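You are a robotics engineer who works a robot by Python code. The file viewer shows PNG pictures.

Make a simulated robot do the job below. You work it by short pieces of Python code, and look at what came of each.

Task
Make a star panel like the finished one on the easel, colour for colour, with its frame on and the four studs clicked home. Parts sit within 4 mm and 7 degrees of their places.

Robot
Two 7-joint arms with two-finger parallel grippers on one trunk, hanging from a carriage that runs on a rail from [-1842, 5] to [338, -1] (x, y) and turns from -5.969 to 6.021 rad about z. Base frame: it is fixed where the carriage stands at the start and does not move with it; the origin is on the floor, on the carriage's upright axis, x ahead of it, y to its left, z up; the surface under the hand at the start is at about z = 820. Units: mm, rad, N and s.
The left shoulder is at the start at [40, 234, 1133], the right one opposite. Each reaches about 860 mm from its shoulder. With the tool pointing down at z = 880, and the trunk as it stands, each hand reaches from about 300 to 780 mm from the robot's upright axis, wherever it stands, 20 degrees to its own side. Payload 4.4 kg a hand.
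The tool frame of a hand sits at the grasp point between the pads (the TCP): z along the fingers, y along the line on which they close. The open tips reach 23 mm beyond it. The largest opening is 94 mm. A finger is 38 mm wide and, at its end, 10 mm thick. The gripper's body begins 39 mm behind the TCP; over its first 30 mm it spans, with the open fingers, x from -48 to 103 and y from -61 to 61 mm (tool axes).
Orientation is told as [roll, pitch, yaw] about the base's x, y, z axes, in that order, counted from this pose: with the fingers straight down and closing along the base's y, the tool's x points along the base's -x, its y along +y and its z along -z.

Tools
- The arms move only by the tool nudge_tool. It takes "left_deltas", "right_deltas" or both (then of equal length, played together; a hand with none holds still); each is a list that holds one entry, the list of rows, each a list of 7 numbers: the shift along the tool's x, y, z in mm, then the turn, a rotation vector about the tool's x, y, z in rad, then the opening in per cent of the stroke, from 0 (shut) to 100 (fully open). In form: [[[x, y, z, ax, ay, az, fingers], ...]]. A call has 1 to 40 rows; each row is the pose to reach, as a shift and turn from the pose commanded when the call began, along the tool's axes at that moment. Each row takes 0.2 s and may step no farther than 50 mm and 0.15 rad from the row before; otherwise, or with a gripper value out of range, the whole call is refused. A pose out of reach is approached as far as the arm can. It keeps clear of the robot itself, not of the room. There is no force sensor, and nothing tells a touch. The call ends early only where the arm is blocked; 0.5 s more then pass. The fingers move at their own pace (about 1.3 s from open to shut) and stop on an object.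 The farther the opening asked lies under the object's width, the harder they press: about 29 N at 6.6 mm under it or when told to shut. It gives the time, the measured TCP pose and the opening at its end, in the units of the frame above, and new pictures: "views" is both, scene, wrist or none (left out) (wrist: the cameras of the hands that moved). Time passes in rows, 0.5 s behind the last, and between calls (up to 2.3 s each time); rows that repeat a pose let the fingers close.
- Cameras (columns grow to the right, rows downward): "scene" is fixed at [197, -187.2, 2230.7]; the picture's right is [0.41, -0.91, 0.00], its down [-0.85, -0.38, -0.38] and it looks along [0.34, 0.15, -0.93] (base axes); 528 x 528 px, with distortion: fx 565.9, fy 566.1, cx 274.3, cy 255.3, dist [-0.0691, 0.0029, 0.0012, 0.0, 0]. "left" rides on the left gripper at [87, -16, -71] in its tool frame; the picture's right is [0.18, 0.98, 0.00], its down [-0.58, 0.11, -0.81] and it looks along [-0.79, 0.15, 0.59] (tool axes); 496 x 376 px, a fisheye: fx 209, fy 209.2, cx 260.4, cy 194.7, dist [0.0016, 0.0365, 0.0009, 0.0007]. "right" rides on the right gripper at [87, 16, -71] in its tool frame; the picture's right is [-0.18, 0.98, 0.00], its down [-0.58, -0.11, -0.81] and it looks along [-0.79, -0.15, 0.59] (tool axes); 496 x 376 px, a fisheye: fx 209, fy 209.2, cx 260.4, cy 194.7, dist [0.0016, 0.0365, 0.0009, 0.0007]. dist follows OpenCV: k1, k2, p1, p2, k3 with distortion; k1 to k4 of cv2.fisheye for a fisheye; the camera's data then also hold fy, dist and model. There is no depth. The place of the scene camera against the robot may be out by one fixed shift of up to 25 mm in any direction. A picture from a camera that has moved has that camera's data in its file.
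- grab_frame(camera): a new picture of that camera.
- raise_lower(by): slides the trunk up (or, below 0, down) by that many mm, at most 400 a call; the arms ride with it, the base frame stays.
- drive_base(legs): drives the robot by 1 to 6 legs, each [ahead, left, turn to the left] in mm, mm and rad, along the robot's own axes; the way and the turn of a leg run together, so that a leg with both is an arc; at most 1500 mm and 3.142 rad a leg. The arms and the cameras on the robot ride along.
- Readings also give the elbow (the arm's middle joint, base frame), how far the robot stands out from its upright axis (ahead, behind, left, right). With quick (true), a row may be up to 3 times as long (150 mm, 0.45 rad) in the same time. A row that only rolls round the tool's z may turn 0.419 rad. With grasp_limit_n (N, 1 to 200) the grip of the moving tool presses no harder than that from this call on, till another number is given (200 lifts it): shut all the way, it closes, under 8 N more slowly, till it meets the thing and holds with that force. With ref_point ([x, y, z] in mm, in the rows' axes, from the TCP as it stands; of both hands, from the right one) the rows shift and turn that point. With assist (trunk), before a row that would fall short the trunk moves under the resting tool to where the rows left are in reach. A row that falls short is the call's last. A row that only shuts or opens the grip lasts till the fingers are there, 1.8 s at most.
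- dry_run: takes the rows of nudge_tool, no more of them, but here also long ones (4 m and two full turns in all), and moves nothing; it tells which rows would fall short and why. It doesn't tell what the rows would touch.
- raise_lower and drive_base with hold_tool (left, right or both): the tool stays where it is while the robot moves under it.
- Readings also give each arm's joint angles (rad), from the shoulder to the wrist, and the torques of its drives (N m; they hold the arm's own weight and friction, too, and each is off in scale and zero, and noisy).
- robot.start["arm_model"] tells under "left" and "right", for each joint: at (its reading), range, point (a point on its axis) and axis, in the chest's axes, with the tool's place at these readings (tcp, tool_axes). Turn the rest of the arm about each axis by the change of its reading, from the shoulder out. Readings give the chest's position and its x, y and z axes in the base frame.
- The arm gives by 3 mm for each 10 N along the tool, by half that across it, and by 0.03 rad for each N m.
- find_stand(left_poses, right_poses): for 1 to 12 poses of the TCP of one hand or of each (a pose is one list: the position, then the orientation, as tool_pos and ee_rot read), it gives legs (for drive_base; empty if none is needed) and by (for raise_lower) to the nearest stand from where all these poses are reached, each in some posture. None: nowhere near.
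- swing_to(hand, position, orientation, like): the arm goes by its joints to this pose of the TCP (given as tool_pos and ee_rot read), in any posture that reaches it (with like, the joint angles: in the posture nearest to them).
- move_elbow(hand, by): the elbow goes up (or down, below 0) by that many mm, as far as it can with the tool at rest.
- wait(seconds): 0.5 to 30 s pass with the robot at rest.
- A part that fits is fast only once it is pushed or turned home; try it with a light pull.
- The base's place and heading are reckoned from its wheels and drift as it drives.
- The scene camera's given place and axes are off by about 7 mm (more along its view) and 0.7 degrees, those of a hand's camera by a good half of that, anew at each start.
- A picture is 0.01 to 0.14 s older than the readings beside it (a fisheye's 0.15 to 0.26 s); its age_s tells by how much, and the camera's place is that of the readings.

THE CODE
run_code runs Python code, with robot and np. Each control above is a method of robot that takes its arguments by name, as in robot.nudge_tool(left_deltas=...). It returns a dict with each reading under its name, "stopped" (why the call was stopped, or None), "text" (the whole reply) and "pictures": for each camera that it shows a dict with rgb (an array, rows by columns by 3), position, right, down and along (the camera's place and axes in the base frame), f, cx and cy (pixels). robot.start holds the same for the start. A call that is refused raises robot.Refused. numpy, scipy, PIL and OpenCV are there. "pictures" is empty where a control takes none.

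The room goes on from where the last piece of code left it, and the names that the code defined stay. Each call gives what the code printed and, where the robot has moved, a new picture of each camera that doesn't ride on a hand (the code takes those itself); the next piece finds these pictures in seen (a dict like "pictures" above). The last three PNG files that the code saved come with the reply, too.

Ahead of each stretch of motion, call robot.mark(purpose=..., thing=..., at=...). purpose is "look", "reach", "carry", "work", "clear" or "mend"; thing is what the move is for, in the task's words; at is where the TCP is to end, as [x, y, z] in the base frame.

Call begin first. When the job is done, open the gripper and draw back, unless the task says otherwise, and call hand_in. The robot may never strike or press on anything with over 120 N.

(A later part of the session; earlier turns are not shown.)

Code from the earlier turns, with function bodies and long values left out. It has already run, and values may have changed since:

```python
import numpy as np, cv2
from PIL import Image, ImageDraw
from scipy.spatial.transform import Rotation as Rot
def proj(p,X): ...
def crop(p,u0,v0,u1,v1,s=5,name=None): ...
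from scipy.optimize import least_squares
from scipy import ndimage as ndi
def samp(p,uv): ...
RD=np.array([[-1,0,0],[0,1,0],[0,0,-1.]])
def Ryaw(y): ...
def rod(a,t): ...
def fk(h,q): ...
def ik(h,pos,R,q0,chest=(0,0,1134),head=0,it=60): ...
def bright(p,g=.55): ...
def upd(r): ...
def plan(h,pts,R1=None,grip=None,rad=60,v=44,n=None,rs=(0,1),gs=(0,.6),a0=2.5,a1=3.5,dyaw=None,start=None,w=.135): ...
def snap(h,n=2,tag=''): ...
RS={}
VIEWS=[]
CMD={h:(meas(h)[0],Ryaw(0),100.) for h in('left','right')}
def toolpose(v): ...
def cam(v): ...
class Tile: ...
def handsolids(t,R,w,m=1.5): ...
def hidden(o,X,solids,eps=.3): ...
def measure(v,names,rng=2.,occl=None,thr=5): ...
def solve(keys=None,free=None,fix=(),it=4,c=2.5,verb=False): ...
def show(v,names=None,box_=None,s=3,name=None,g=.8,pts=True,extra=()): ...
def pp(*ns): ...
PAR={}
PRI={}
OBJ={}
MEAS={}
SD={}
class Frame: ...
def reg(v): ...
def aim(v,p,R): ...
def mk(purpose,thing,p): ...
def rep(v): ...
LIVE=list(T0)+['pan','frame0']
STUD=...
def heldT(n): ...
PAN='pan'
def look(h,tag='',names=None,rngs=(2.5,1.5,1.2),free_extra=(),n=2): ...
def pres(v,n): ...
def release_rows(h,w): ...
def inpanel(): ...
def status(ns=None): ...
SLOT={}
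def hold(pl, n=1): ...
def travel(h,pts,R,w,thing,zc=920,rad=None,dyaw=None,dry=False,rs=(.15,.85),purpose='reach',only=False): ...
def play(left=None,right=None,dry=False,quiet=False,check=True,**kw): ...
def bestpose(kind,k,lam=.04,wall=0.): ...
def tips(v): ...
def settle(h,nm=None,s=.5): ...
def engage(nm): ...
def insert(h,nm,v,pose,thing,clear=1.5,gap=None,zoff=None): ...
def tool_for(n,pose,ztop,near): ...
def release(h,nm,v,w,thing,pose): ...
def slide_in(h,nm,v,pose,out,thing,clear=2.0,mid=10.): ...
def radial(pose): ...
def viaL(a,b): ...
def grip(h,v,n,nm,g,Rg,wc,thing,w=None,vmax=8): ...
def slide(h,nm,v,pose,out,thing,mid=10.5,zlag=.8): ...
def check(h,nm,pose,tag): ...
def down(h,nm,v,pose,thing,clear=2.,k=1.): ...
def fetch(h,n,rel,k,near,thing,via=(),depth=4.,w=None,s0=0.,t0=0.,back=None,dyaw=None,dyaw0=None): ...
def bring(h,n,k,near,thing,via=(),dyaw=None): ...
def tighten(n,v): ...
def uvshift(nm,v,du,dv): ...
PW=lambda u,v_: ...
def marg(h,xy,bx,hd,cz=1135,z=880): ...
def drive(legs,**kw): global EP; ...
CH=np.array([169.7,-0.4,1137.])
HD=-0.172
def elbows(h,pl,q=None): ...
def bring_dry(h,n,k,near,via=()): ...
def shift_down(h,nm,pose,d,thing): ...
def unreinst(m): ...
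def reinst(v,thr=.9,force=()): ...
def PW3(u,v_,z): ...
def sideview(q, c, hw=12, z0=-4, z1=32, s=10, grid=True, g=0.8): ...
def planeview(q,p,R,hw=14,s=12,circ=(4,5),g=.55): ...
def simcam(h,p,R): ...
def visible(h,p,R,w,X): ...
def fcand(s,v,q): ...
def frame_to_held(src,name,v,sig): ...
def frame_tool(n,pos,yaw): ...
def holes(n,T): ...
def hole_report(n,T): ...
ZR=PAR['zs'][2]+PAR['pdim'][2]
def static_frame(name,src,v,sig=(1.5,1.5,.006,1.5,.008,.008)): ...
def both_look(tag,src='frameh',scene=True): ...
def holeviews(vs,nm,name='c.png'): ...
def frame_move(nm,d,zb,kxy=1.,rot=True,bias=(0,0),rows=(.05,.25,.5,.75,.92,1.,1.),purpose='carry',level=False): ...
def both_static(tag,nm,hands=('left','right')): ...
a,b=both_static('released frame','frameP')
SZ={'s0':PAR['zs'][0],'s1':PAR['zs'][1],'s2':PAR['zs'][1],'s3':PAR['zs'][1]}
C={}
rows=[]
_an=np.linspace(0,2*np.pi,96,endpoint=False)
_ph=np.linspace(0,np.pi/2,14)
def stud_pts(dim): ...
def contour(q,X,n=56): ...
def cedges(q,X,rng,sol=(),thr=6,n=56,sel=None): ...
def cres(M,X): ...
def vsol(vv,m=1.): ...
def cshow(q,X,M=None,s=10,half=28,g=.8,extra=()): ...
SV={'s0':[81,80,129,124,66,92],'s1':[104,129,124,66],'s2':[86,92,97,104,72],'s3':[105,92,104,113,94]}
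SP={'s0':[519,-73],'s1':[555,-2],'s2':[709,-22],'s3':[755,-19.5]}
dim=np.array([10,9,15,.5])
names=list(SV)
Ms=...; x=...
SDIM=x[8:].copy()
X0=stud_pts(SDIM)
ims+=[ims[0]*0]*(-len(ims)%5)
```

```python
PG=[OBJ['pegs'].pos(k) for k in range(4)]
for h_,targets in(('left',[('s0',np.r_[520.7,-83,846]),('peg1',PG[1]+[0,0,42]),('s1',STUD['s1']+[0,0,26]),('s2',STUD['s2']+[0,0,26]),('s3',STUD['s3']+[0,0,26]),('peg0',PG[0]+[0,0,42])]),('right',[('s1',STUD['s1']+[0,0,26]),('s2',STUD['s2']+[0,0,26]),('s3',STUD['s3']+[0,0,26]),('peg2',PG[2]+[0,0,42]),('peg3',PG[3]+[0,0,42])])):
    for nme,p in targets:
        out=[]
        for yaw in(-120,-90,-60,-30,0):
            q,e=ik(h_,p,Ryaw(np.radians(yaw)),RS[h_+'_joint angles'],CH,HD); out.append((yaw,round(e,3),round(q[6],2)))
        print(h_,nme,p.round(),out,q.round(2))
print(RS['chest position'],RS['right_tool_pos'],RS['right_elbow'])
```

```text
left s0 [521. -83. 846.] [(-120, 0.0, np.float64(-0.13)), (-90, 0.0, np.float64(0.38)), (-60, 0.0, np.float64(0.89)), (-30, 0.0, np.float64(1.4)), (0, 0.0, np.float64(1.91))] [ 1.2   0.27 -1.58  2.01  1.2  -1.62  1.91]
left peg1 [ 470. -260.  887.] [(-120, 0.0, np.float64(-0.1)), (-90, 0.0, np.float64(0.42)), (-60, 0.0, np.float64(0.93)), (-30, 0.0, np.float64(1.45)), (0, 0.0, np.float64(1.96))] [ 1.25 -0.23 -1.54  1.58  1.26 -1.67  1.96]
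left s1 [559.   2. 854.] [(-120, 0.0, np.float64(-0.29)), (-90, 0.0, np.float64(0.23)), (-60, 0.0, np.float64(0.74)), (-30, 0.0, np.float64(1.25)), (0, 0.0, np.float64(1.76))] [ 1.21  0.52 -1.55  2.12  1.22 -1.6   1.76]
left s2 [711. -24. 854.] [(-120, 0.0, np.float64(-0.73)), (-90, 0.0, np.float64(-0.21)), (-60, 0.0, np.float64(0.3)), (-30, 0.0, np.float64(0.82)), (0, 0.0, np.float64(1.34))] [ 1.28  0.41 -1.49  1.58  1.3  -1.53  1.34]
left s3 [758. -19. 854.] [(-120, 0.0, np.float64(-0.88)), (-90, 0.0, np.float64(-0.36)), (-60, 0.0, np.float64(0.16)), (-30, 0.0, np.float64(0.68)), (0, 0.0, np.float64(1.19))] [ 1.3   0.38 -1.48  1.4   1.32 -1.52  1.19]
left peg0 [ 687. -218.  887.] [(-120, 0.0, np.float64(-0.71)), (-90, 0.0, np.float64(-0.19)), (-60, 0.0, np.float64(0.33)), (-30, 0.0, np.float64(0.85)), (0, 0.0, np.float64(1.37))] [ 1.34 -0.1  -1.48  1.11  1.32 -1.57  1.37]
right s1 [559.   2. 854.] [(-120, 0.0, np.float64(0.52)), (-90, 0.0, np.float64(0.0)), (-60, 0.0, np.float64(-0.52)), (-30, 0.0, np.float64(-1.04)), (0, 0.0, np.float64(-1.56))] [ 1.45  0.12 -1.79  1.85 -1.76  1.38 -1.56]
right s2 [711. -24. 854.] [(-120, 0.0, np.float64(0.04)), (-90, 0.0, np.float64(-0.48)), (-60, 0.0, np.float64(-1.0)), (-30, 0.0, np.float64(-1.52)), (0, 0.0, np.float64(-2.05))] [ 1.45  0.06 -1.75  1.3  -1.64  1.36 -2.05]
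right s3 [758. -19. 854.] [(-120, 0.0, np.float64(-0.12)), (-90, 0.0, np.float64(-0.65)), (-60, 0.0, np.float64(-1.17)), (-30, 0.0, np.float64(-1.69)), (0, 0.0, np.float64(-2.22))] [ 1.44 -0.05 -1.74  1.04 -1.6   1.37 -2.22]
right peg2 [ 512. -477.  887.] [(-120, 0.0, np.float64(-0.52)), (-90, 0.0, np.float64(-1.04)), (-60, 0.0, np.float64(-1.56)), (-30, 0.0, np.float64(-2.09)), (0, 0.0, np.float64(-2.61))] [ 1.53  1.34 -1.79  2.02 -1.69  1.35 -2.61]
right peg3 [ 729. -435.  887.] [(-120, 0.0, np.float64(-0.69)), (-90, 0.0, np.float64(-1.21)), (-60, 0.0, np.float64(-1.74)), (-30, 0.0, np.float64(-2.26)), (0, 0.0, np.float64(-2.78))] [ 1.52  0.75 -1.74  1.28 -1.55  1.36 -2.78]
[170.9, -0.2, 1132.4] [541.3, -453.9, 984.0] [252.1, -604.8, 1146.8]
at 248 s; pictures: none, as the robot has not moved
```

```python
h='left'; FT=PAR['fing'][1]
def stud_grasp(n,yaw,zt,s0=0.):
    d=np.array([np.cos(yaw),np.sin(yaw),0]); return STUD[n]+s0*d+[0,0,zt+FT],Ryaw(yaw)
def fit_stud(vv,n,rngs=(4,2.5,1.5,1.2)):
    X0=stud_pts(SDIM); q=cam(vv); x=STUD[n][:2].copy()
    for rng in rngs:
        M=cedges(q,X0+np.r_[x,STUD[n][2]],rng,vsol(vv)); r=least_squares(lambda x:cres(M,X0+np.r_[x,STUD[n][2]]),x,loss='soft_l1',f_scale=.3); x=r.x
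    print(n,'at',x.round(2),'moved',(x-STUD[n][:2]).round(2),'n',len(r.fun),'med',np.median(abs(r.fun)).round(2)); return np.r_[x,STUD[n][2]],M
g,Rg=stud_grasp('s0',-np.pi/2,SDIM[2]+8,s0=10.5); g=g-[2.5,1.5,0]
pl=travel(h,[np.r_[g[:2],922],g],Rg,33,'stud',zc=922,only=True,rs=(.12,.9)); r=play(left=pl,dry=True); assert 'every row' in r['text']
mk('reach','stud',g); play(left=pl)
v=look(h,'hover s0',LIVE+['tray','pegs']); rep(v)
S,M=fit_stud(v,'s0'); show(v,None,None,2,'a.png',pts=False); Image.fromarray(cshow(cam(v),stud_pts(SDIM)+S,M,s=8,half=45)).save('b.png')
```

```text
23 rows: every row is in reach
left 23 rows t 253.1 pos [519.9 -83.4 866.6] rpy [-0.007, 0.001, -1.567] w 32.2 err [1.7 1.3 0.4] [1.  7.  3.8] q [1.302, 0.267, -1.616, 2.035, 1.293, -1.581, 0.377]
view 133 hover s0 tool [519.91 -83.28 867.73] rpy [-0.0074  0.0009 -1.5689] vs reading [0.01 0.12 1.13] vs cmd [1.72 1.37 1.5 ] [0.9 7.4 1.9] n 10 med 0.61 out 2
s0 at [520.06 -71.73] moved [-0.63  0.93] n 29 med 0.24
at 253 s; pictures: scene, a.png, b.png
```

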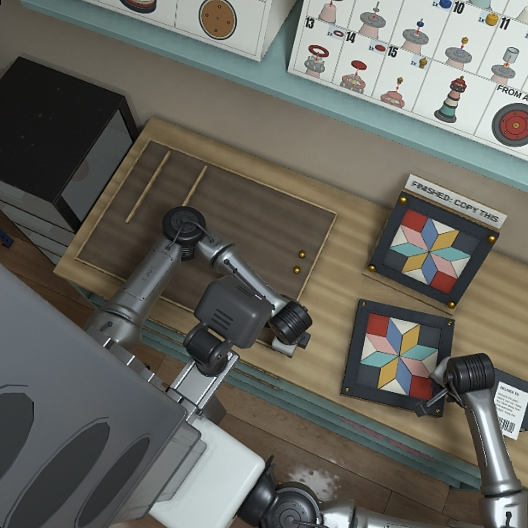

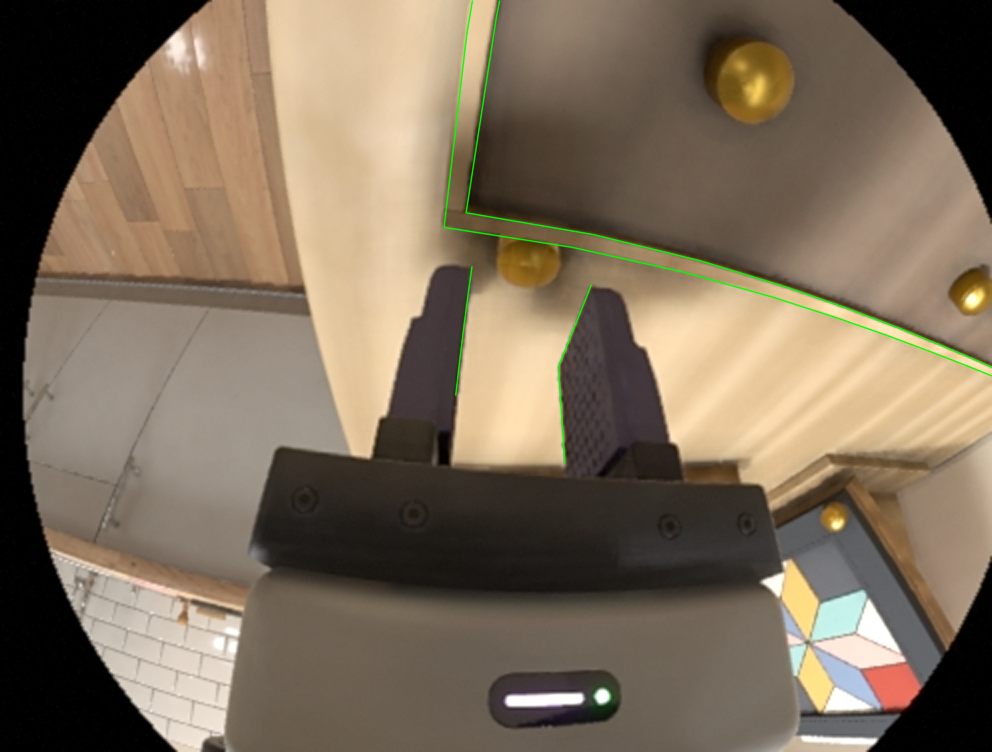

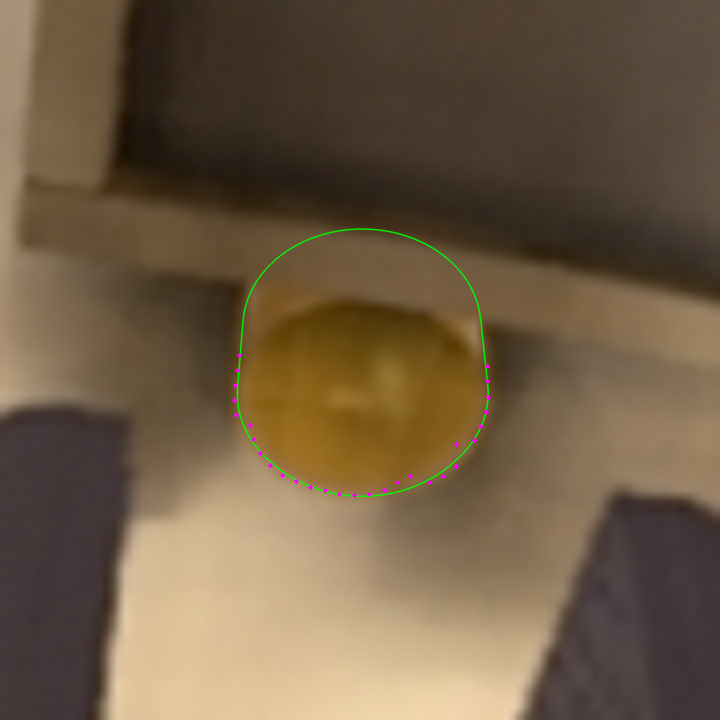

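```python
STUD['s0']=(STUD['s0']+2*S)/3
S1,M1=fit_stud(v,'s1'); 
gS=np.r_[STUD['s0'][0],-83.2,STUD['s0'][2]+3.0+FT]; g,Rg=aim(v,gS,Ryaw(-np.pi/2)); p0=CMD[h][0]
pl=hold(plan(h,[np.r_[g[:2],p0[2]-4],g],Rg,rad=3,v=8,rs=(0,.5),a0=1.3,a1=2.5))+[(g,Rg,0.)]
mk('reach','stud',g); play(left=pl)
v=look(h,'grip s0',LIVE+['tray','pegs']); rep(v); pres(v,'tray')
S,M=fit_stud(v,'s0'); show(v,None,None,2,'a.png',pts=False); Image.fromarray(cshow(cam(v),stud_pts(SDIM)+S,M,s=8,half=45)).save('b.png')
t,R=toolpose(v); print('in tool',(R.T@(S-t)).round(2))
```

```text
s1 at [559.15   0.48] moved [-0.12 -1.03] n 44 med 0.22
left 8 rows t 255.2 pos [521.1 -82.7 845.9] rpy [0.001, 0.001, -1.574] w 19.0 err [2.6 1.9 1.4] [ 1.9  6.4 -1.3] q [1.288, 0.267, -1.662, 2.019, 1.253, -1.548, 0.365]
view 134 grip s0 tool [520.96 -81.45 845.87] rpy [-0.0005  0.0021 -1.5762] vs reading [-0.14  1.25 -0.03] vs cmd [2.42 3.12 1.4 ] [ 3.   7.9 -3.5] n 10 med 0.66 out 1
(134, 'tray') [2 6] [-0.06  0.06]
s0 at [520.67 -70.91] moved [0.4  1.13] n 17 med 0.28
in tool [10.49 -0.33 25.86]
at 255 s; pictures: scene, a.png, b.png
```

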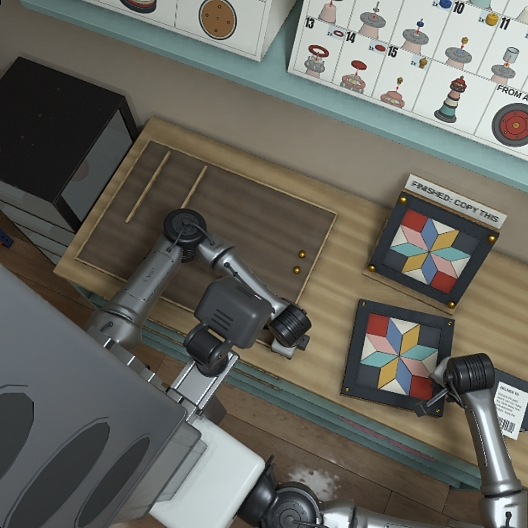

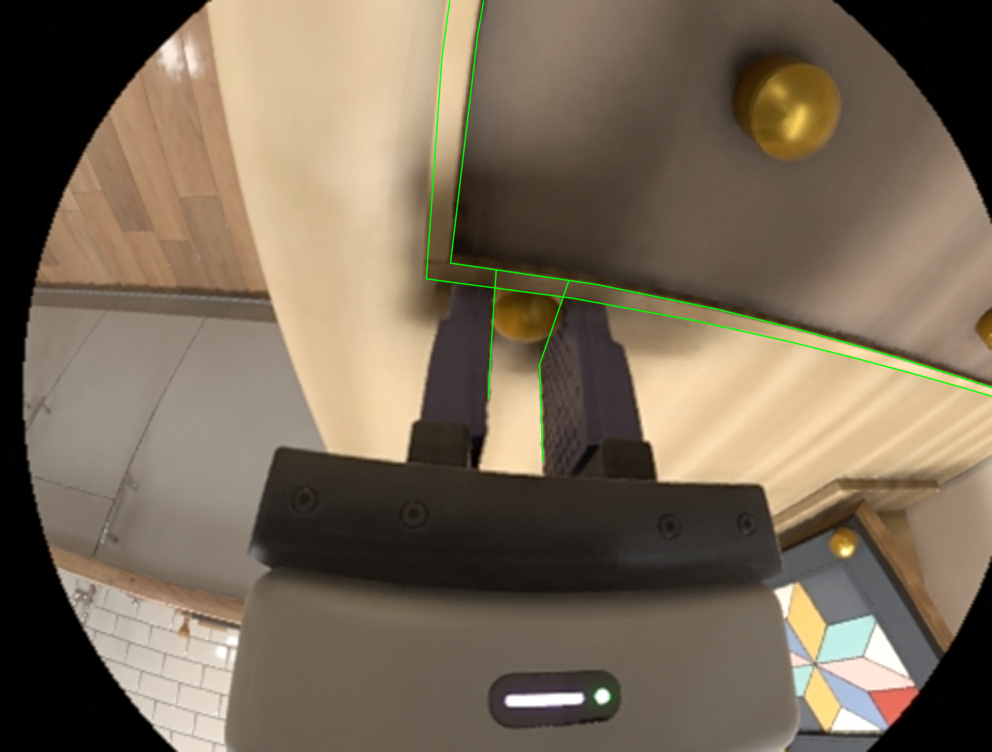

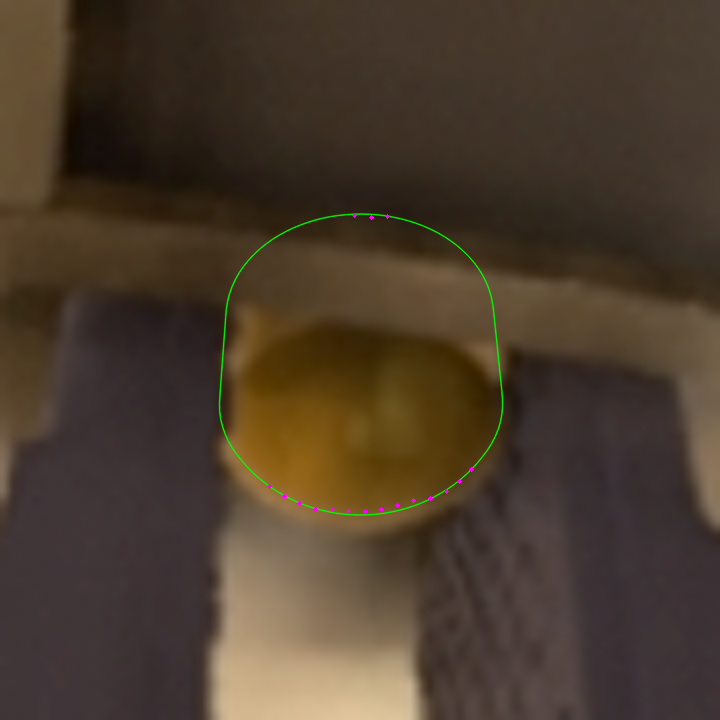

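```python
HS={'s0':np.array([9.9,0,26.0])}; vgrip={'s0':v}
PIN=22.6
def stud_tool(n,k,zb,R): return OBJ['pegs'].pos(k)+[0,0,zb]-R@HS[n]
R=Ryaw(-np.pi/2); pT=stud_tool('s0',1,PIN+5.5,R); pT,RT=aim(v,pT,R); p0=CMD[h][0]
pl=hold(plan(h,[p0+[0,-2,30],np.r_[p0[:2]+[0,-4],922],np.r_[pT[:2],922],pT],RT,rad=[10,40,22],v=36,a0=3,a1=4.5)); 
for p,_,_ in pl: print(p.round(1),end=' ')
r=play(left=pl,dry=True); assert 'every row' in r['text']
mk('carry','stud',pT); play(left=pl); upd(robot.wait(seconds=.5))
v=look(h,'s0 over peg',LIVE+['pegs'],n=3); rep(v); pres(v,'pegs'); pres(v,'frameP')
show(v,['frameP','pegs'],None,2,'a.png',pts=False)
t,R=toolpose(v); X=stud_pts(SDIM)@(R@RD).T+t+R@HS['s0']
Image.fromarray(np.hstack([cshow(cam(v),X,None,s=7,half=45),cshow(cam(v),X,None,s=7,half=45,g=.5)])).save('b.png')
```

```text
[518.5 -85.  850.9] [518.5 -86.1 868.2] [518.5 -87.5 896.2] [ 513.8 -105.6  919.4] [ 505.3 -136.7  922. ] [ 496.6 -167.9  922. ] [ 488.  -199.1  922. ] [ 479.4 -230.4  922. ] [ 472.4 -255.4  921.8] [ 468.2 -270.7  913.5] [ 467.6 -272.8  902.3] [ 467.6 -272.8  898.9] [ 467.6 -272.8  898.1] [ 467.6 -272.8  898. ] 14 rows: every row is in reach
left 14 rows t 258.4 pos [ 470.  -270.3  898.7] rpy [0.004, -0.001, -1.57] w 19.0 err [2.4 2.5 0.7] [ 2.   3.9 -2.7] q [1.361, -0.258, -1.592, 1.546, 1.365, -1.6, 0.408]
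view 135 s0 over peg tool [ 470.48 -269.69  900.05] rpy [-0.0006 -0.001  -1.57  ] vs reading [0.28 0.51 1.25] vs cmd [2.84 3.1  2.03] [ 2.   8.6 -2.7] n 84 med 1.34 out 12
(135, 'pegs') no edges
(135, 'frameP') [0 8 4 3 7] [ 0.28  0.61  0.51  0.23 -0.05]
at 259 s; pictures: scene, a.png, b.png
```

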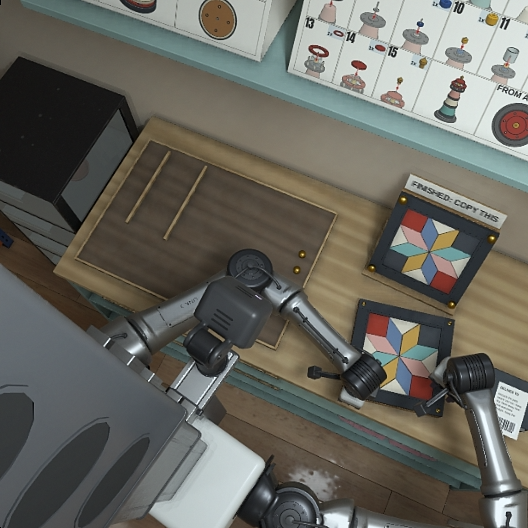

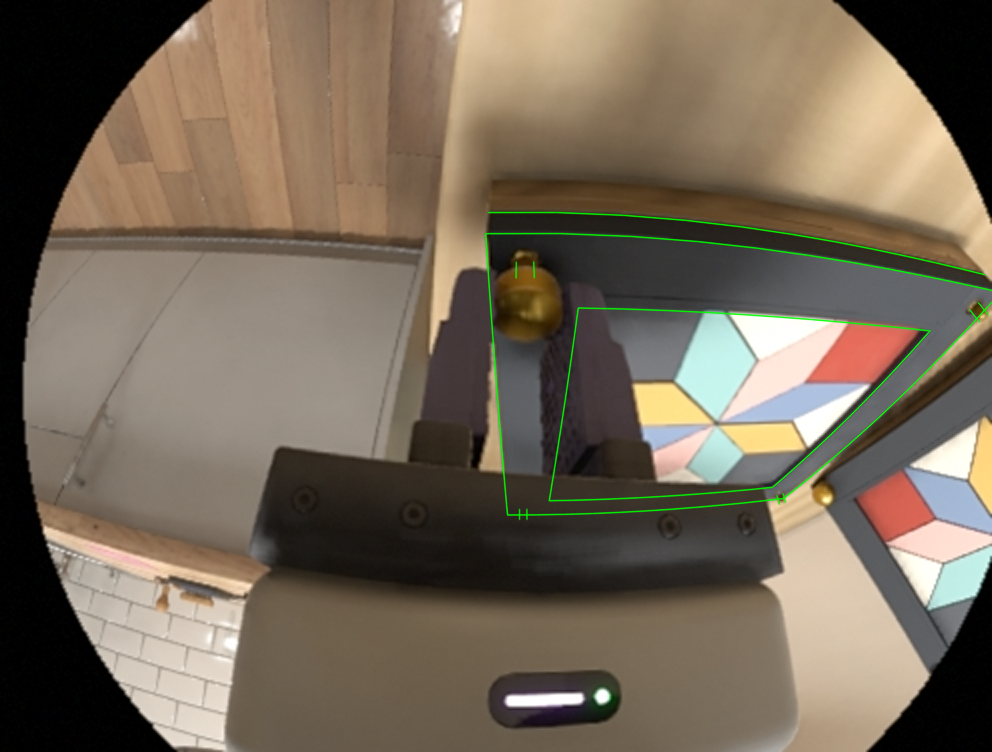

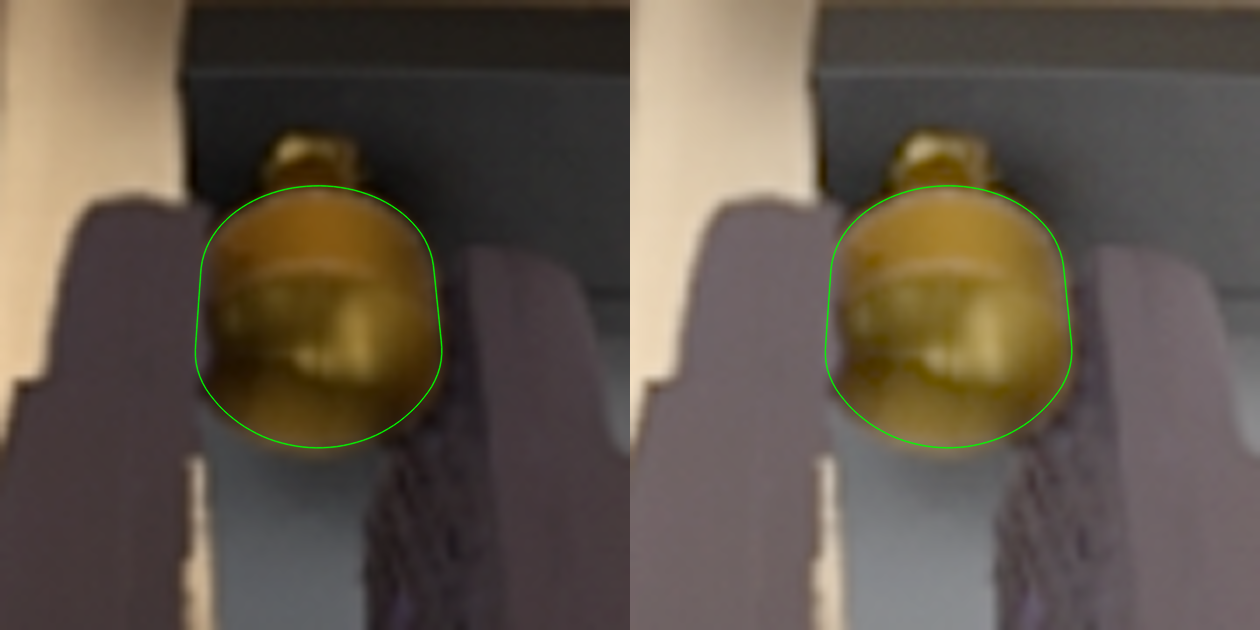

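```python
recent=[x for x in VIEWS if x['id']>=118 and 'names' in x and x['hand']!='scene']
ren={}
for n in inpanel():
    m=n.rstrip("'")+'F'; Tile(m,OBJ[n].kind,PAR[n],2); PRI[m][1][:]=[.6,.6,.008]; SLOT[m]=SLOT[n]; LIVE[LIVE.index(n)]=m; ren[n]=m
for x in recent:
    for n in ren:
        if (x['id'],n) in MEAS: MEAS[x['id'],ren[n]]=MEAS.pop((x['id'],n))
    x['names']=[ren.get(n,n) for n in x['names']]
for x in recent:
    if x['id']>=131 and 'frameP' not in x['names']: x['names'].append('frameP')
solve(it=2,verb=True)
for x in recent: measure(x,x['names'],1.3)
solve(it=2,verb=True); rep(v); pp('frameP','fdim','pan','peg','pdim','zs','m_left','m_right'); hole_report('frameP',None); status()
for n in v['names']:
    if (v['id'],n) in MEAS: pres(v,n)
show(v,['frameP','pan'],(220,70,496,260),4,'a.png',pts=True,g=.6);
```

```text
n 9796 median|r| 0.65 >3: 0.045
n 9810 median|r| 0.66 >3: 0.046
view 135 s0 over peg tool [ 470.49 -269.36  899.49] rpy [ 0.002  -0.0013 -1.5706] vs reading [0.29 0.84 0.69] vs cmd [2.85 3.42 1.47] [ 1.7  6.  -3.3] n 84 med 0.93 out 6
frameP [ 599.7722 -347.8011    0.1889  859.2347   -0.0012    0.0007] +- [0.15   0.1129 0.001  0.1844 0.001  0.0011]
fdim [122.9193  91.9033  12.9689] +- [0.0637 0.0512 0.0686]
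pan [ 599.449  -347.6285    0.1893] +- [0.085  0.0818 0.0003]
peg [110.5616   3.9328   2.7877] +- [0.0387 0.0125 0.019 ]
pdim [122.3498  95.8235   7.0483] +- [0.0421 0.0339 0.0183]
zs [820.0894 828.4607 838.2911] +- [0.1476 0.15   0.1466]
m_left [ 1.1452 -1.2534  2.2157  0.001   0.003  -0.0007] +- [0.0806 0.0347 0.1278 0.0002 0.0002 0.0002]
m_right [ 7.058   0.2393 -2.8049  0.0023 -0.0081 -0.0069] +- [0.1077 0.0519 0.1401 0.0003 0.0003 0.0003]
holes - pegs (u,v, bottom over rim): [[0.32, -0.29, 0.71], [0.32, -0.2, 0.91], [0.23, -0.2, 1.14], [0.23, -0.29, 0.94]]
  yel1pF ('di', 7) off uv [ 0.06 -0.37] deg -0.7
  yel2pF ('di', 3) off uv [0.64 0.3 ] deg -0.14
  pink2pF ('di', 1) off uv [0.24 0.63] deg -0.19
  pink1pF ('di', 5) off uv [0.76 0.92] deg -0.12
  blue1pF ('di', 0) off uv [-1.42  0.55] deg -0.41
  blue2pF ('di', 4) off uv [0.65 0.67] deg -0.59
  teal2pF ('di', 2) off uv [-0.15  1.19] deg 0.38
  teal1pF ('di', 6) off uv [ 0.82 -0.07] deg 0.01
  tr2pF ('tr', 1) off uv [0.69 0.86] deg 0.34
  tr3pF ('tr', 3) off uv [0.43 0.67] deg 0.05
  tr4pF ('tr', 0) off uv [-1.28  1.6 ] deg -0.32
  red1pF ('sq', 0) off uv [-1.1  -0.73] deg 0.12
  grey1pF ('sq', 1) off uv [1.01 0.88] deg 0.59
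  tr1pF ('tr', 2) off uv [0.36 0.03] deg -0.13
  grey2pF ('sq', 3) off uv [-0.57  0.53] deg -0.23
  red2pF ('sq', 2) off uv [0.26 1.13] deg -0.09
(135, 'pan') [ 0 12] [-0.  -0.2]
(135, 'yel1pF') [0 1 2 3] [-0.2  -0.07 -0.28 -0.23]
(135, 'yel2pF') [1 2] [-0.28 -0.16]
(135, 'pink2pF') [0 1 2 3] [ 0.33 -0.25  0.1   0.06]
(135, 'pink1pF') [0 3] [ 0.09 -0.29]
(135, 'blue1pF') [0 1 2 3] [-0.08 -0.03 -0.31 -0.17]
(135, 'blue2pF') [0 3] [-0.13  0.31]
(135, 'teal2pF') [0 1 2 3] [-0.35 -0.09  0.01 -0.31]
(135, 'teal1pF') [0 3] [-0.29 -0.52]
(135, 'tr2pF') [0 2] [0.31 0.11]
(135, 'tr4pF') [0 2] [-0.04  0.33]
(135, 'red1pF') [1 2] [-0.12  0.15]
(135, 'grey1pF') [3] [-0.03]
(135, 'grey2pF') [0] [0.11]
(135, 'frameP') [0 8 4 3 7] [-0.05  0.12  0.15  0.28 -0.01]
(135, 'Fleft') [2 3 4] [-0.14  0.14  0.  ]
at 259 s; pictures: a.png
```

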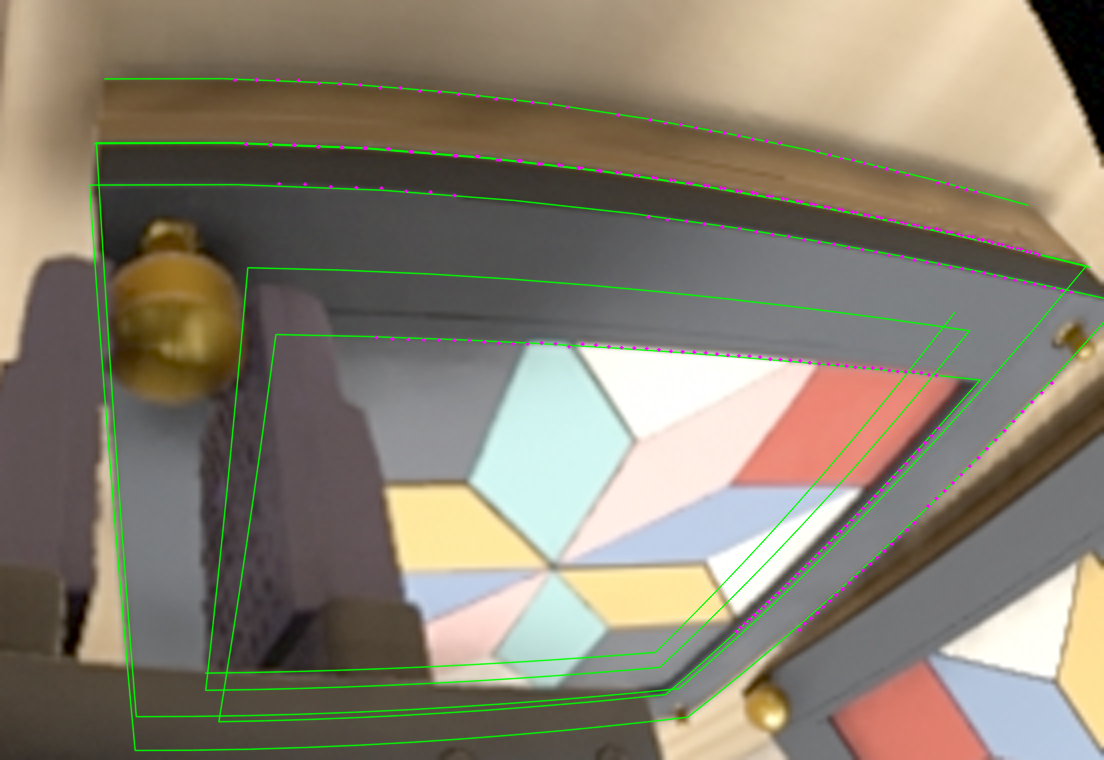

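```python
open('lib29.py','w').write('''
def circ(c,r,R=np.eye(3),n=48):
    a=np.linspace(0,2*np.pi,n); return c+r*(np.cos(a)[:,None]*R[:,0]+np.sin(a)[:,None]*R[:,1])
def draw3(q,curves,c,half=32,s=10,g=.65,cols=None,dots=False):
    u=proj(q,c).round().astype(int); u0,v0=max(u[0]-half,0),max(u[1]-half,0); im=crop(bright(q,g),u0,v0,u0+2*half,v0+2*half,s).copy()
    for j,X in enumerate(curves):
        U=(proj(q,X)-[u0,v0]+.5)*s-.5; col=(cols or {}).get(j,(0,255,0))
        for p in U: cv2.circle(im,(int(round(p[0])),int(round(p[1]))),1,col,-1)
    return im
def stud_curves(b,Rw=np.eye(3)):
    return [circ(b,SDIM[0],Rw),circ(b+Rw[:,2]*SDIM[1],SDIM[0],Rw)]
def peg_curves(k):
    c=OBJ['pegs'].pos(k); return [circ(c+[0,0,13.8],3.95,n=24),circ(c+[0,0,14.6],2.8,n=16),circ(c+[0,0,PIN-.7],2.8,n=16)]
def held_stud(v,n):
    t,R=toolpose(v); return t+R@HS[n],R@RD
def stud_off(v,n,k):
    b,Rw=held_stud(v,n); d=b-OBJ['pegs'].pos(k); t,R=toolpose(v)
    print(n,'minus peg: world',d[:2].round(2),'tool xy',(R.T@np.r_[d[:2],0])[:2].round(2),'bottom over rim',d[2].round(2),'over frame',(b[2]-PAR['frameP'][3]).round(2)); return d
def stud_pic(v,n,k,name='b.png',half=32,s=10):
    q=cam(v); b,Rw=held_stud(v,n); X=stud_pts(SDIM)@Rw.T+b; U,N,i0,i1,f=contour(q,X,70); sil=X[i0]*(1-f[:,None])+X[i1]*f[:,None]
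    im=draw3(q,stud_curves(b,Rw)+[sil]+peg_curves(k),b+[0,0,2],half,s,cols={3:(255,0,255),4:(255,0,255),5:(0,255,255)})
    Image.fromarray(np.hstack([im,draw3(q,[],b+[0,0,2],half,s)])).save(name)
'''); exec(open('lib29.py').read())
q=cam(v); t,R=toolpose(v); x=np.r_[HS['s0'][:2],SDIM[:3]]
for rng in(2,1.5,1.2):
    F=lambda x: stud_pts(np.r_[x[2:],SDIM[3]])@(R@RD).T+t+R@np.r_[x[:2],HS['s0'][2]]
    M=cedges(q,F(x),rng,handsolids(t,R,v['w'],.5),thr=3); r=least_squares(lambda x:np.r_[cres(M,F(x)),(x[2:]-[9.95,9.6,15.5])*[10,1,.3]],x,loss='soft_l1',f_scale=.3); x=r.x; print(x.round(2),len(r.fun),np.median(abs(r.fun)).round(2))
Image.fromarray(cshow(q,F(x),M,s=10,half=30,g=.6)).save('a.png')
HS['s0'][:2]=x[:2]; SD0=SDIM.copy(); SDIM[:3]=x[2:]
stud_off(v,'s0',1); stud_pic(v,'s0',1)
```

```text
[ 9.38 -0.04  9.96  9.75 15.17] 25 0.14
[ 9.55 -0.13  9.95  9.52 15.78] 24 0.12
[ 9.32  0.07  9.96  9.64 15.23] 28 0.22
s0 minus peg: world [ 0.55 -0.24] tool xy [-0.24  0.55] bottom over rim 28.14 over frame 14.25
at 259 s; pictures: a.png, b.png
```

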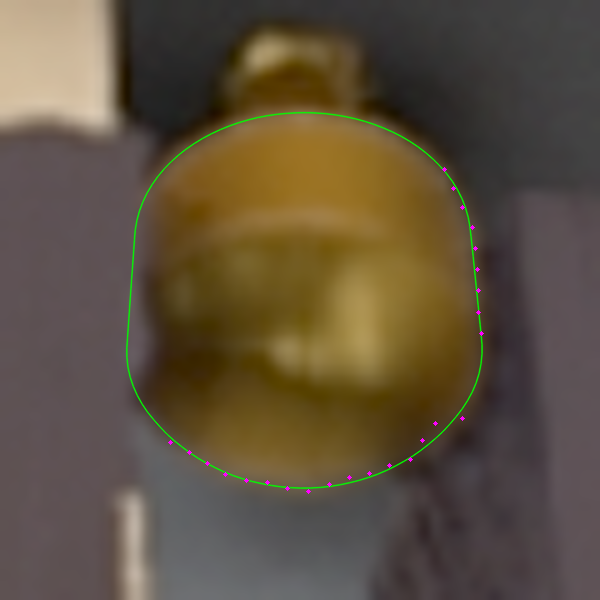

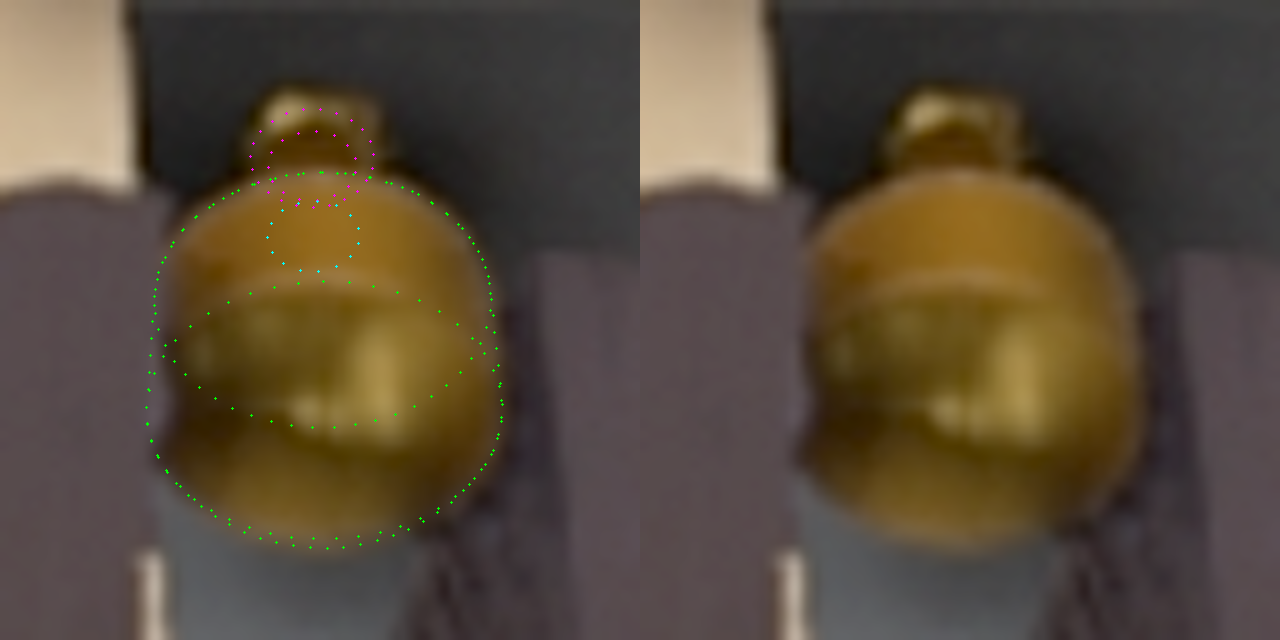

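```python
def stud_down(h,v,n,k,zb,kxy=1.,purpose='carry',rows=(.08,.35,.65,.88,1.,1.),tag='low',**kw):
    b,Rw=held_stud(v,n); d=b-OBJ['pegs'].pos(k); p0,R0,g=CMD[h]; mv=np.r_[-d[:2]*kxy,zb-d[2]]
    mk(purpose,'stud',p0+mv); play(**{h:[(p0+mv*[1,1,f],R0,g) for f in rows]},**kw)
    return stud_look(h,n,k,tag)
def stud_look(h,n,k,tag):
    v=look(h,tag+' '+n,LIVE+['pegs'],n=3); rep(v); stud_off(v,n,k); print('torques',RS[h+'_joint torques']); stud_pic(v,n,k); return v
print('torques',RS[h+'_joint torques'])
v=stud_down(h,v,'s0',1,17.5)
```

```text
torques [18.7, -3.04, 8.09, 2.0, 0.05, -0.01, 0.03]
left 6 rows t 260.3 pos [ 470.7 -270.   887.8] rpy [0.0, 0.001, -1.568] w 19.0 err [3.6 2.5 0.4] [ 4.   7.9 -0.7] q [1.344, -0.258, -1.607, 1.538, 1.351, -1.588, 0.403]
view 136 low s0 tool [ 470.11 -269.06  889.07] rpy [ 0.002   0.0004 -1.569 ] vs reading [-0.59  0.94  1.27] vs cmd [3.03 3.49 1.69] [ 3.4  6.  -1.7] n 70 med 1.37 out 6
s0 minus peg: world [0.16 0.11] tool xy [0.11 0.16] bottom over rim 17.73 over frame 3.83
torques [18.88, -4.06, 8.17, 1.37, -0.33, 0.42, 0.04]
at 260 s; pictures: scene, b.png
```

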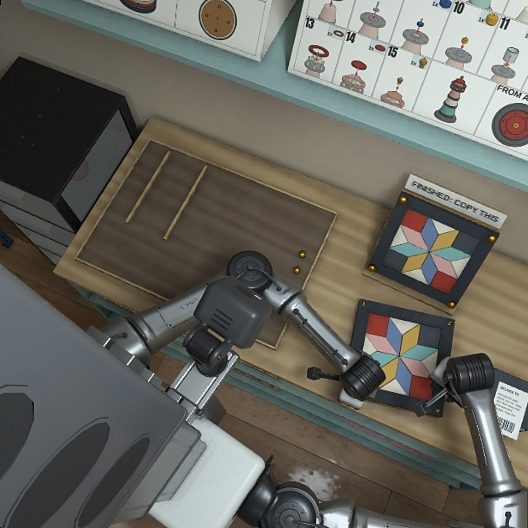

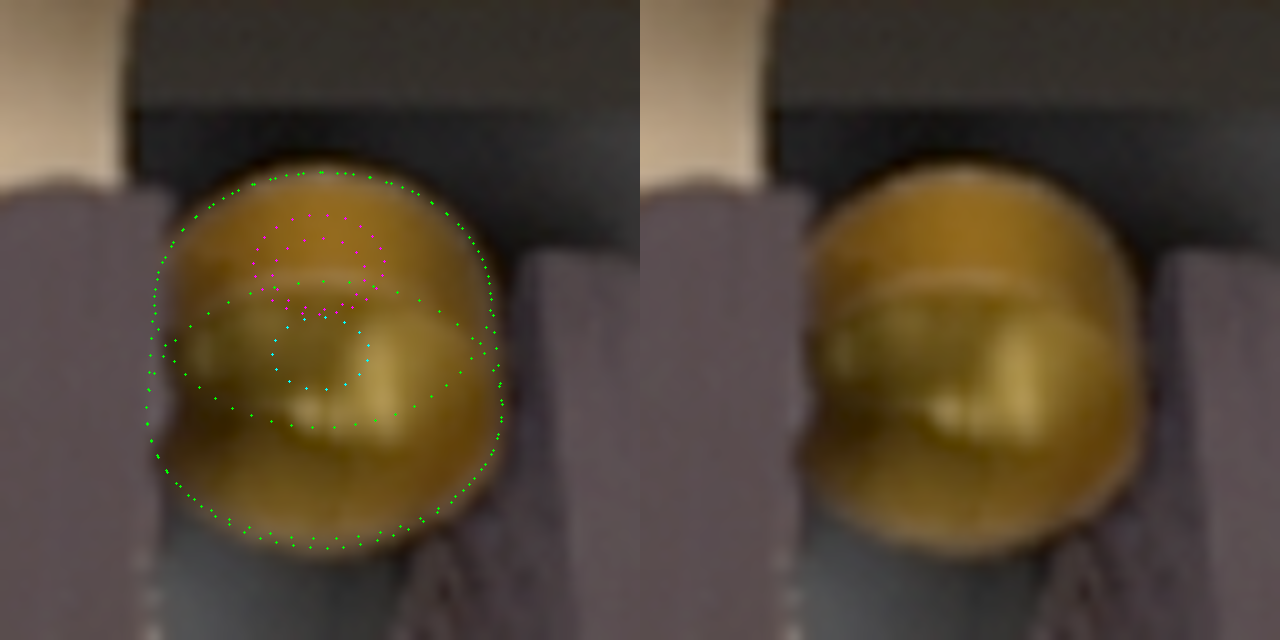

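```python
def press_to(h,dz,n,k,tag,rows=None,**kw):
    p0,R0,g=CMD[h]; m=max(2,int(np.ceil(abs(dz)/3.))); fs=rows or list((np.arange(m)+1)/m)+[1.]
    mk('work','stud',p0+[0,0,dz]); play(**{h:[(p0+[0,0,dz*f],R0,g) for f in fs]},**kw)
    return stud_look(h,n,k,tag)
v=press_to(h,-8.,'s0',1,'press1')
```

```text
left 4 rows t 261.2 pos [ 470.6 -270.3  885.6] rpy [0.003, 0.004, -1.57] w 19.0 err [3.5 2.2 6.2] [ 7.   4.9 -2.7] q [1.34, -0.258, -1.611, 1.538, 1.347, -1.587, 0.403]
view 137 press1 s0 tool [ 469.52 -268.26  885.54] rpy [ 0.0029  0.0034 -1.571 ] vs reading [-1.08  2.04 -0.06] vs cmd [2.44 4.28 6.16] [ 6.4  5.1 -3.7] n 64 med 1.36 out 8
s0 minus peg: world [-0.39  0.99] tool xy [ 0.99 -0.39] bottom over rim 14.23 over frame 0.33
torques [15.3, -3.01, 3.84, -0.14, -0.72, 0.9, 0.0]
at 261 s; pictures: scene, b.png
```

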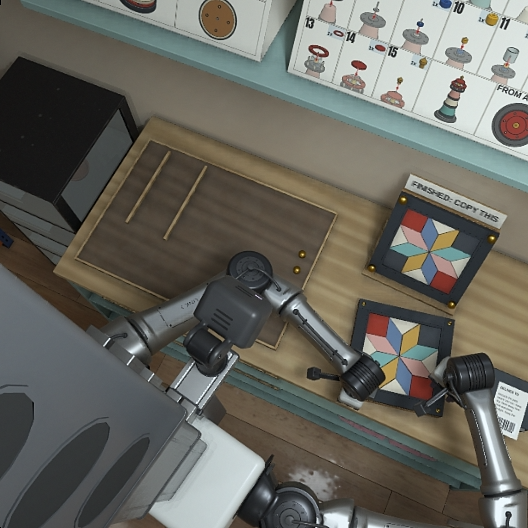

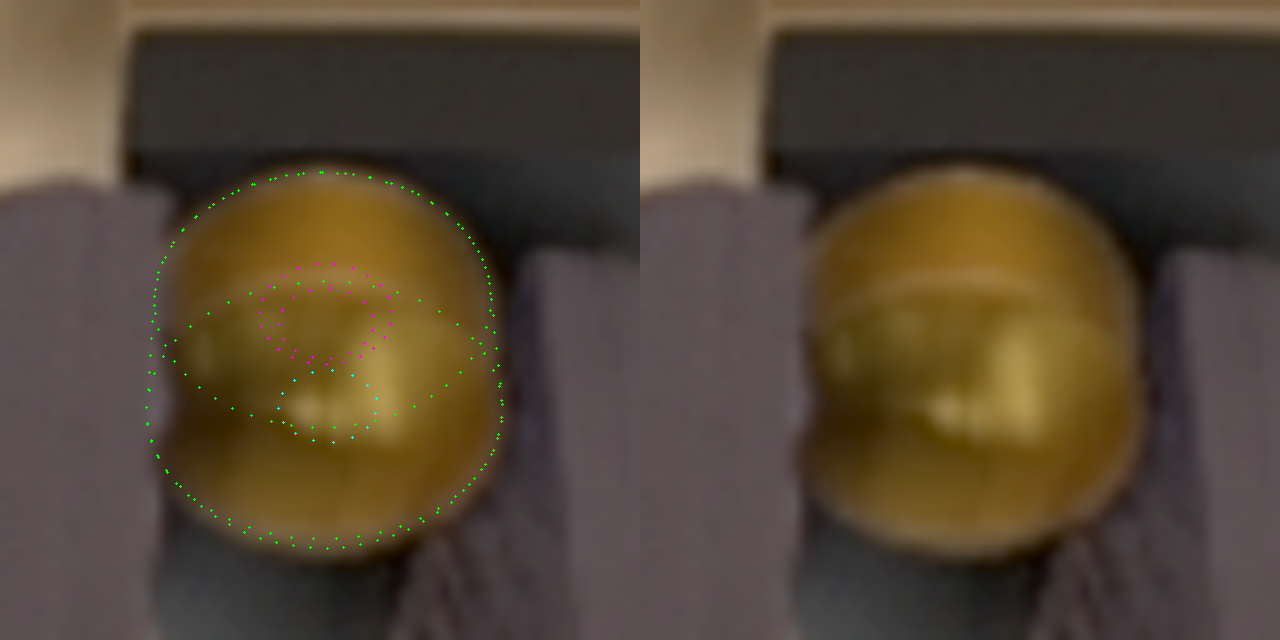

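```python
def force(h,tq,tq0,q):
    p,R,pts,axs=fk(h,q); J=np.cross(axs,p-pts)/1000.; F=np.linalg.lstsq(J[:4],(np.array(tq)-tq0)[:4],rcond=None)[0]; Jz=J[:4,2]; fz=Jz@(np.array(tq)-tq0)[:4]/(Jz@Jz)
    return (rod([0,0,1],HD)@F).round(1),round(float(fz),1)
tq0=np.array([18.88,-4.06,8.17,1.37,-0.33,0.42,0.04]); print(force(h,RS['left_joint torques'],tq0,RS['left_joint angles']))
def rel_shift(va,vb,names=('frameP','pan')):
    # change of the hand's place between two views, from the same edges, without a turn
    ta,Ra=toolpose(va); tb,Rb=toolpose(vb); print('view shift',(tb-ta).round(2),'turn',(Rot.from_matrix(Rb@Ra.T).as_rotvec()*1e3).round(1))
v1=v
v=press_to(h,-6.,'s0',1,'press2'); print(force(h,RS['left_joint torques'],tq0,RS['left_joint angles'])); rel_shift(v1,v)
ims=[crop(bright(x,.6),225,85,325,185,6) for x in (VIEWS[136],v1,v)]; Image.fromarray(np.hstack(ims)).save('a.png')
```

```text
(array([  1.1,  -3. , -13.6]), -12.4)
left 3 rows t 261.9 pos [ 469.  -270.6  882.3] rpy [0.001, 0.001, -1.569] w 19.1 err [1.9 1.9 8.9] [ 4.   6.9 -1.7] q [1.335, -0.258, -1.614, 1.536, 1.342, -1.581, 0.403]
view 138 press2 s0 tool [ 470.1  -269.54  882.87] rpy [ 0.0036  0.0019 -1.5698] vs reading [1.1  1.06 0.57] vs cmd [3.02 3.01 9.49] [ 4.9  4.4 -2.5] n 66 med 1.78 out 12
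s0 minus peg: world [ 0.2  -0.32] tool xy [-0.32  0.2 ] bottom over rim 11.55 over frame -2.34
torques [13.05, -1.38, 1.3, -0.9, -0.82, 1.1, -0.09]
(array([  1.9,  -1.8, -21. ]), -20.2)
view shift [ 0.58 -1.27 -2.66] turn [-1.5 -0.7  1.2]
at 262 s; pictures: scene, b.png, a.png
```

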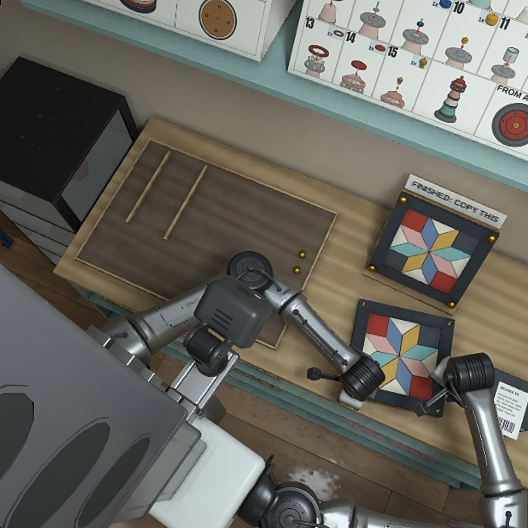

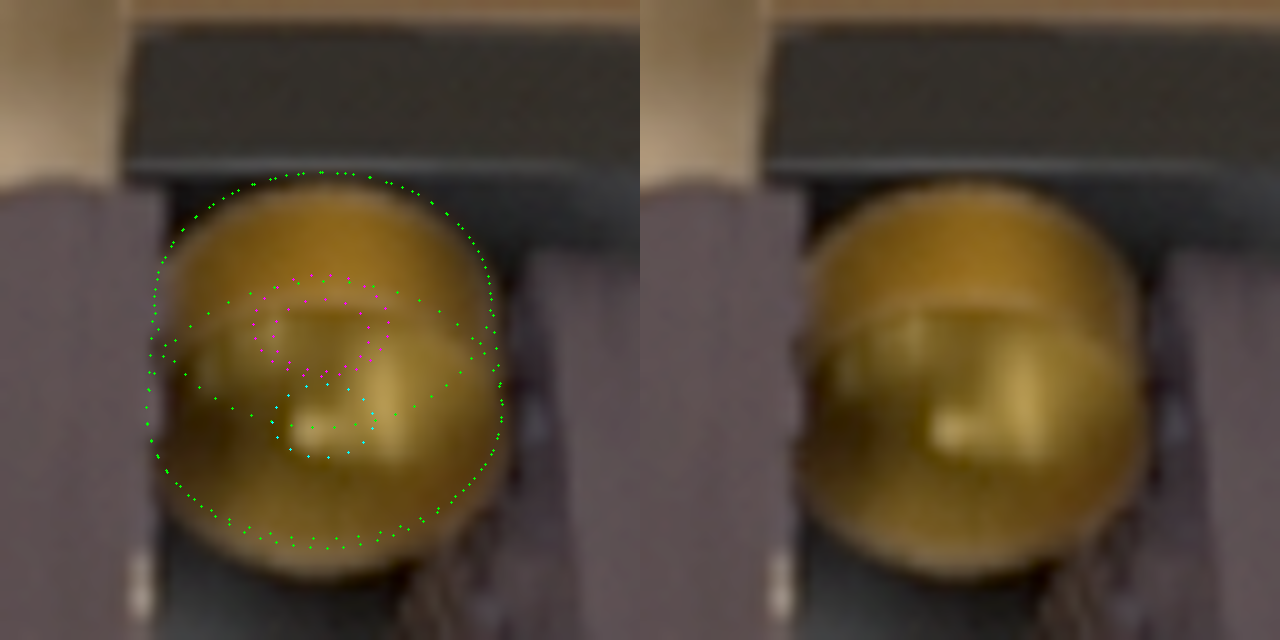

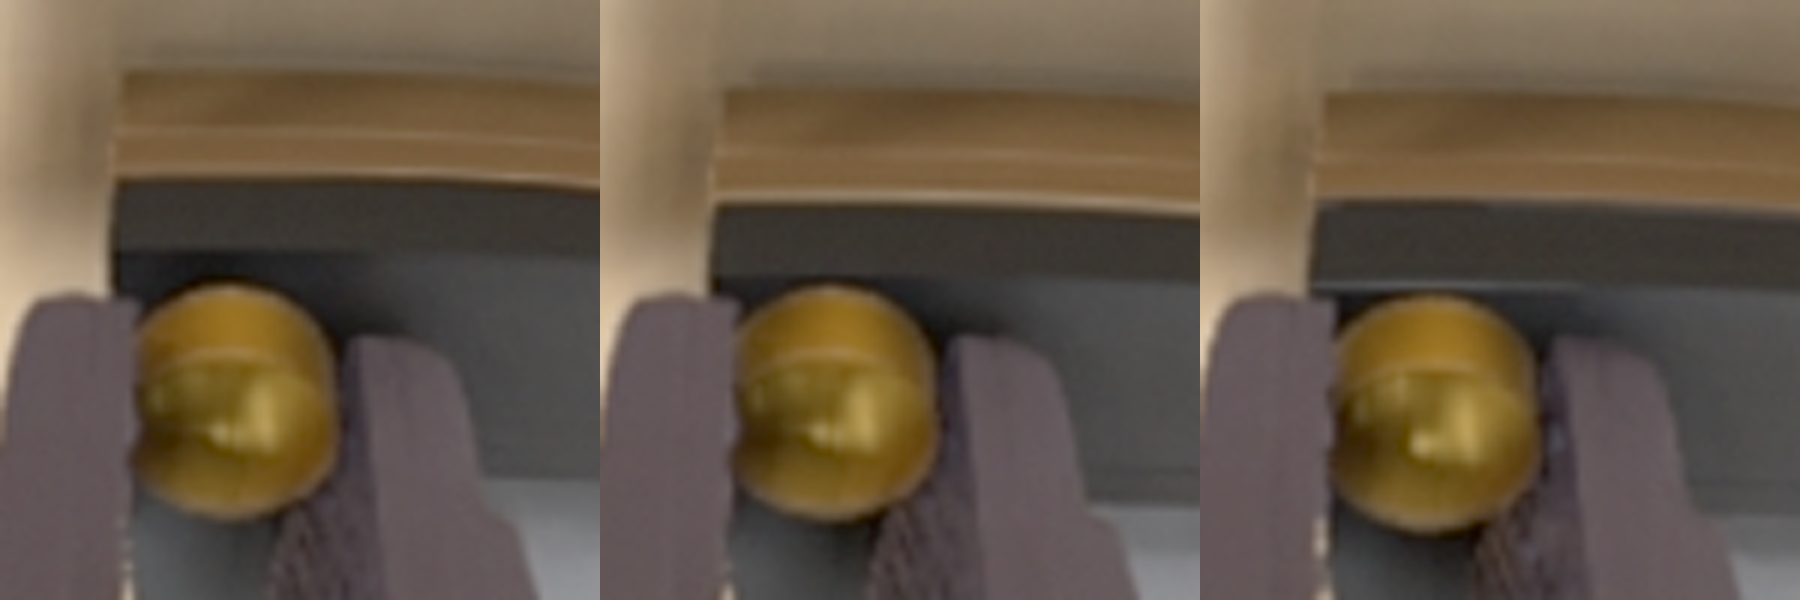

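```python
v2=v
v=press_to(h,+10.4,'s0',1,'pull',rows=[.3,.6,.85,1.,1.]); print(force(h,RS['left_joint torques'],tq0,RS['left_joint angles'])); rel_shift(v2,v)
ims=[crop(bright(x,.6),225,85,325,185,6) for x in (v1,v2,v)]; Image.fromarray(np.hstack(ims)).save('a.png')
```

```text
left 5 rows t 263.1 pos [ 469.3 -270.9  884.8] rpy [0.003, -0.001, -1.569] w 19.0 err [2.2 1.6 1. ] [ 2.   4.9 -1.7] q [1.337, -0.257, -1.611, 1.539, 1.342, -1.583, 0.403]
view 139 pull s0 tool [ 469.27 -268.71  884.49] rpy [ 0.0032 -0.0018 -1.5702] vs reading [-0.03  2.19 -0.31] vs cmd [2.19 3.84 0.71] [ 1.2  4.8 -2.9] n 68 med 1.18 out 6
s0 minus peg: world [-0.64  0.41] tool xy [ 0.41 -0.64] bottom over rim 13.14 over frame -0.76
torques [19.32, -3.65, 8.31, 2.09, 0.03, -0.09, 0.06]
(array([-0.9,  4.2,  2.6]), 0.8)
view shift [-0.83  0.83  1.62] turn [-3.8  0.4 -0.4]
at 263 s; pictures: scene, b.png, a.png
```

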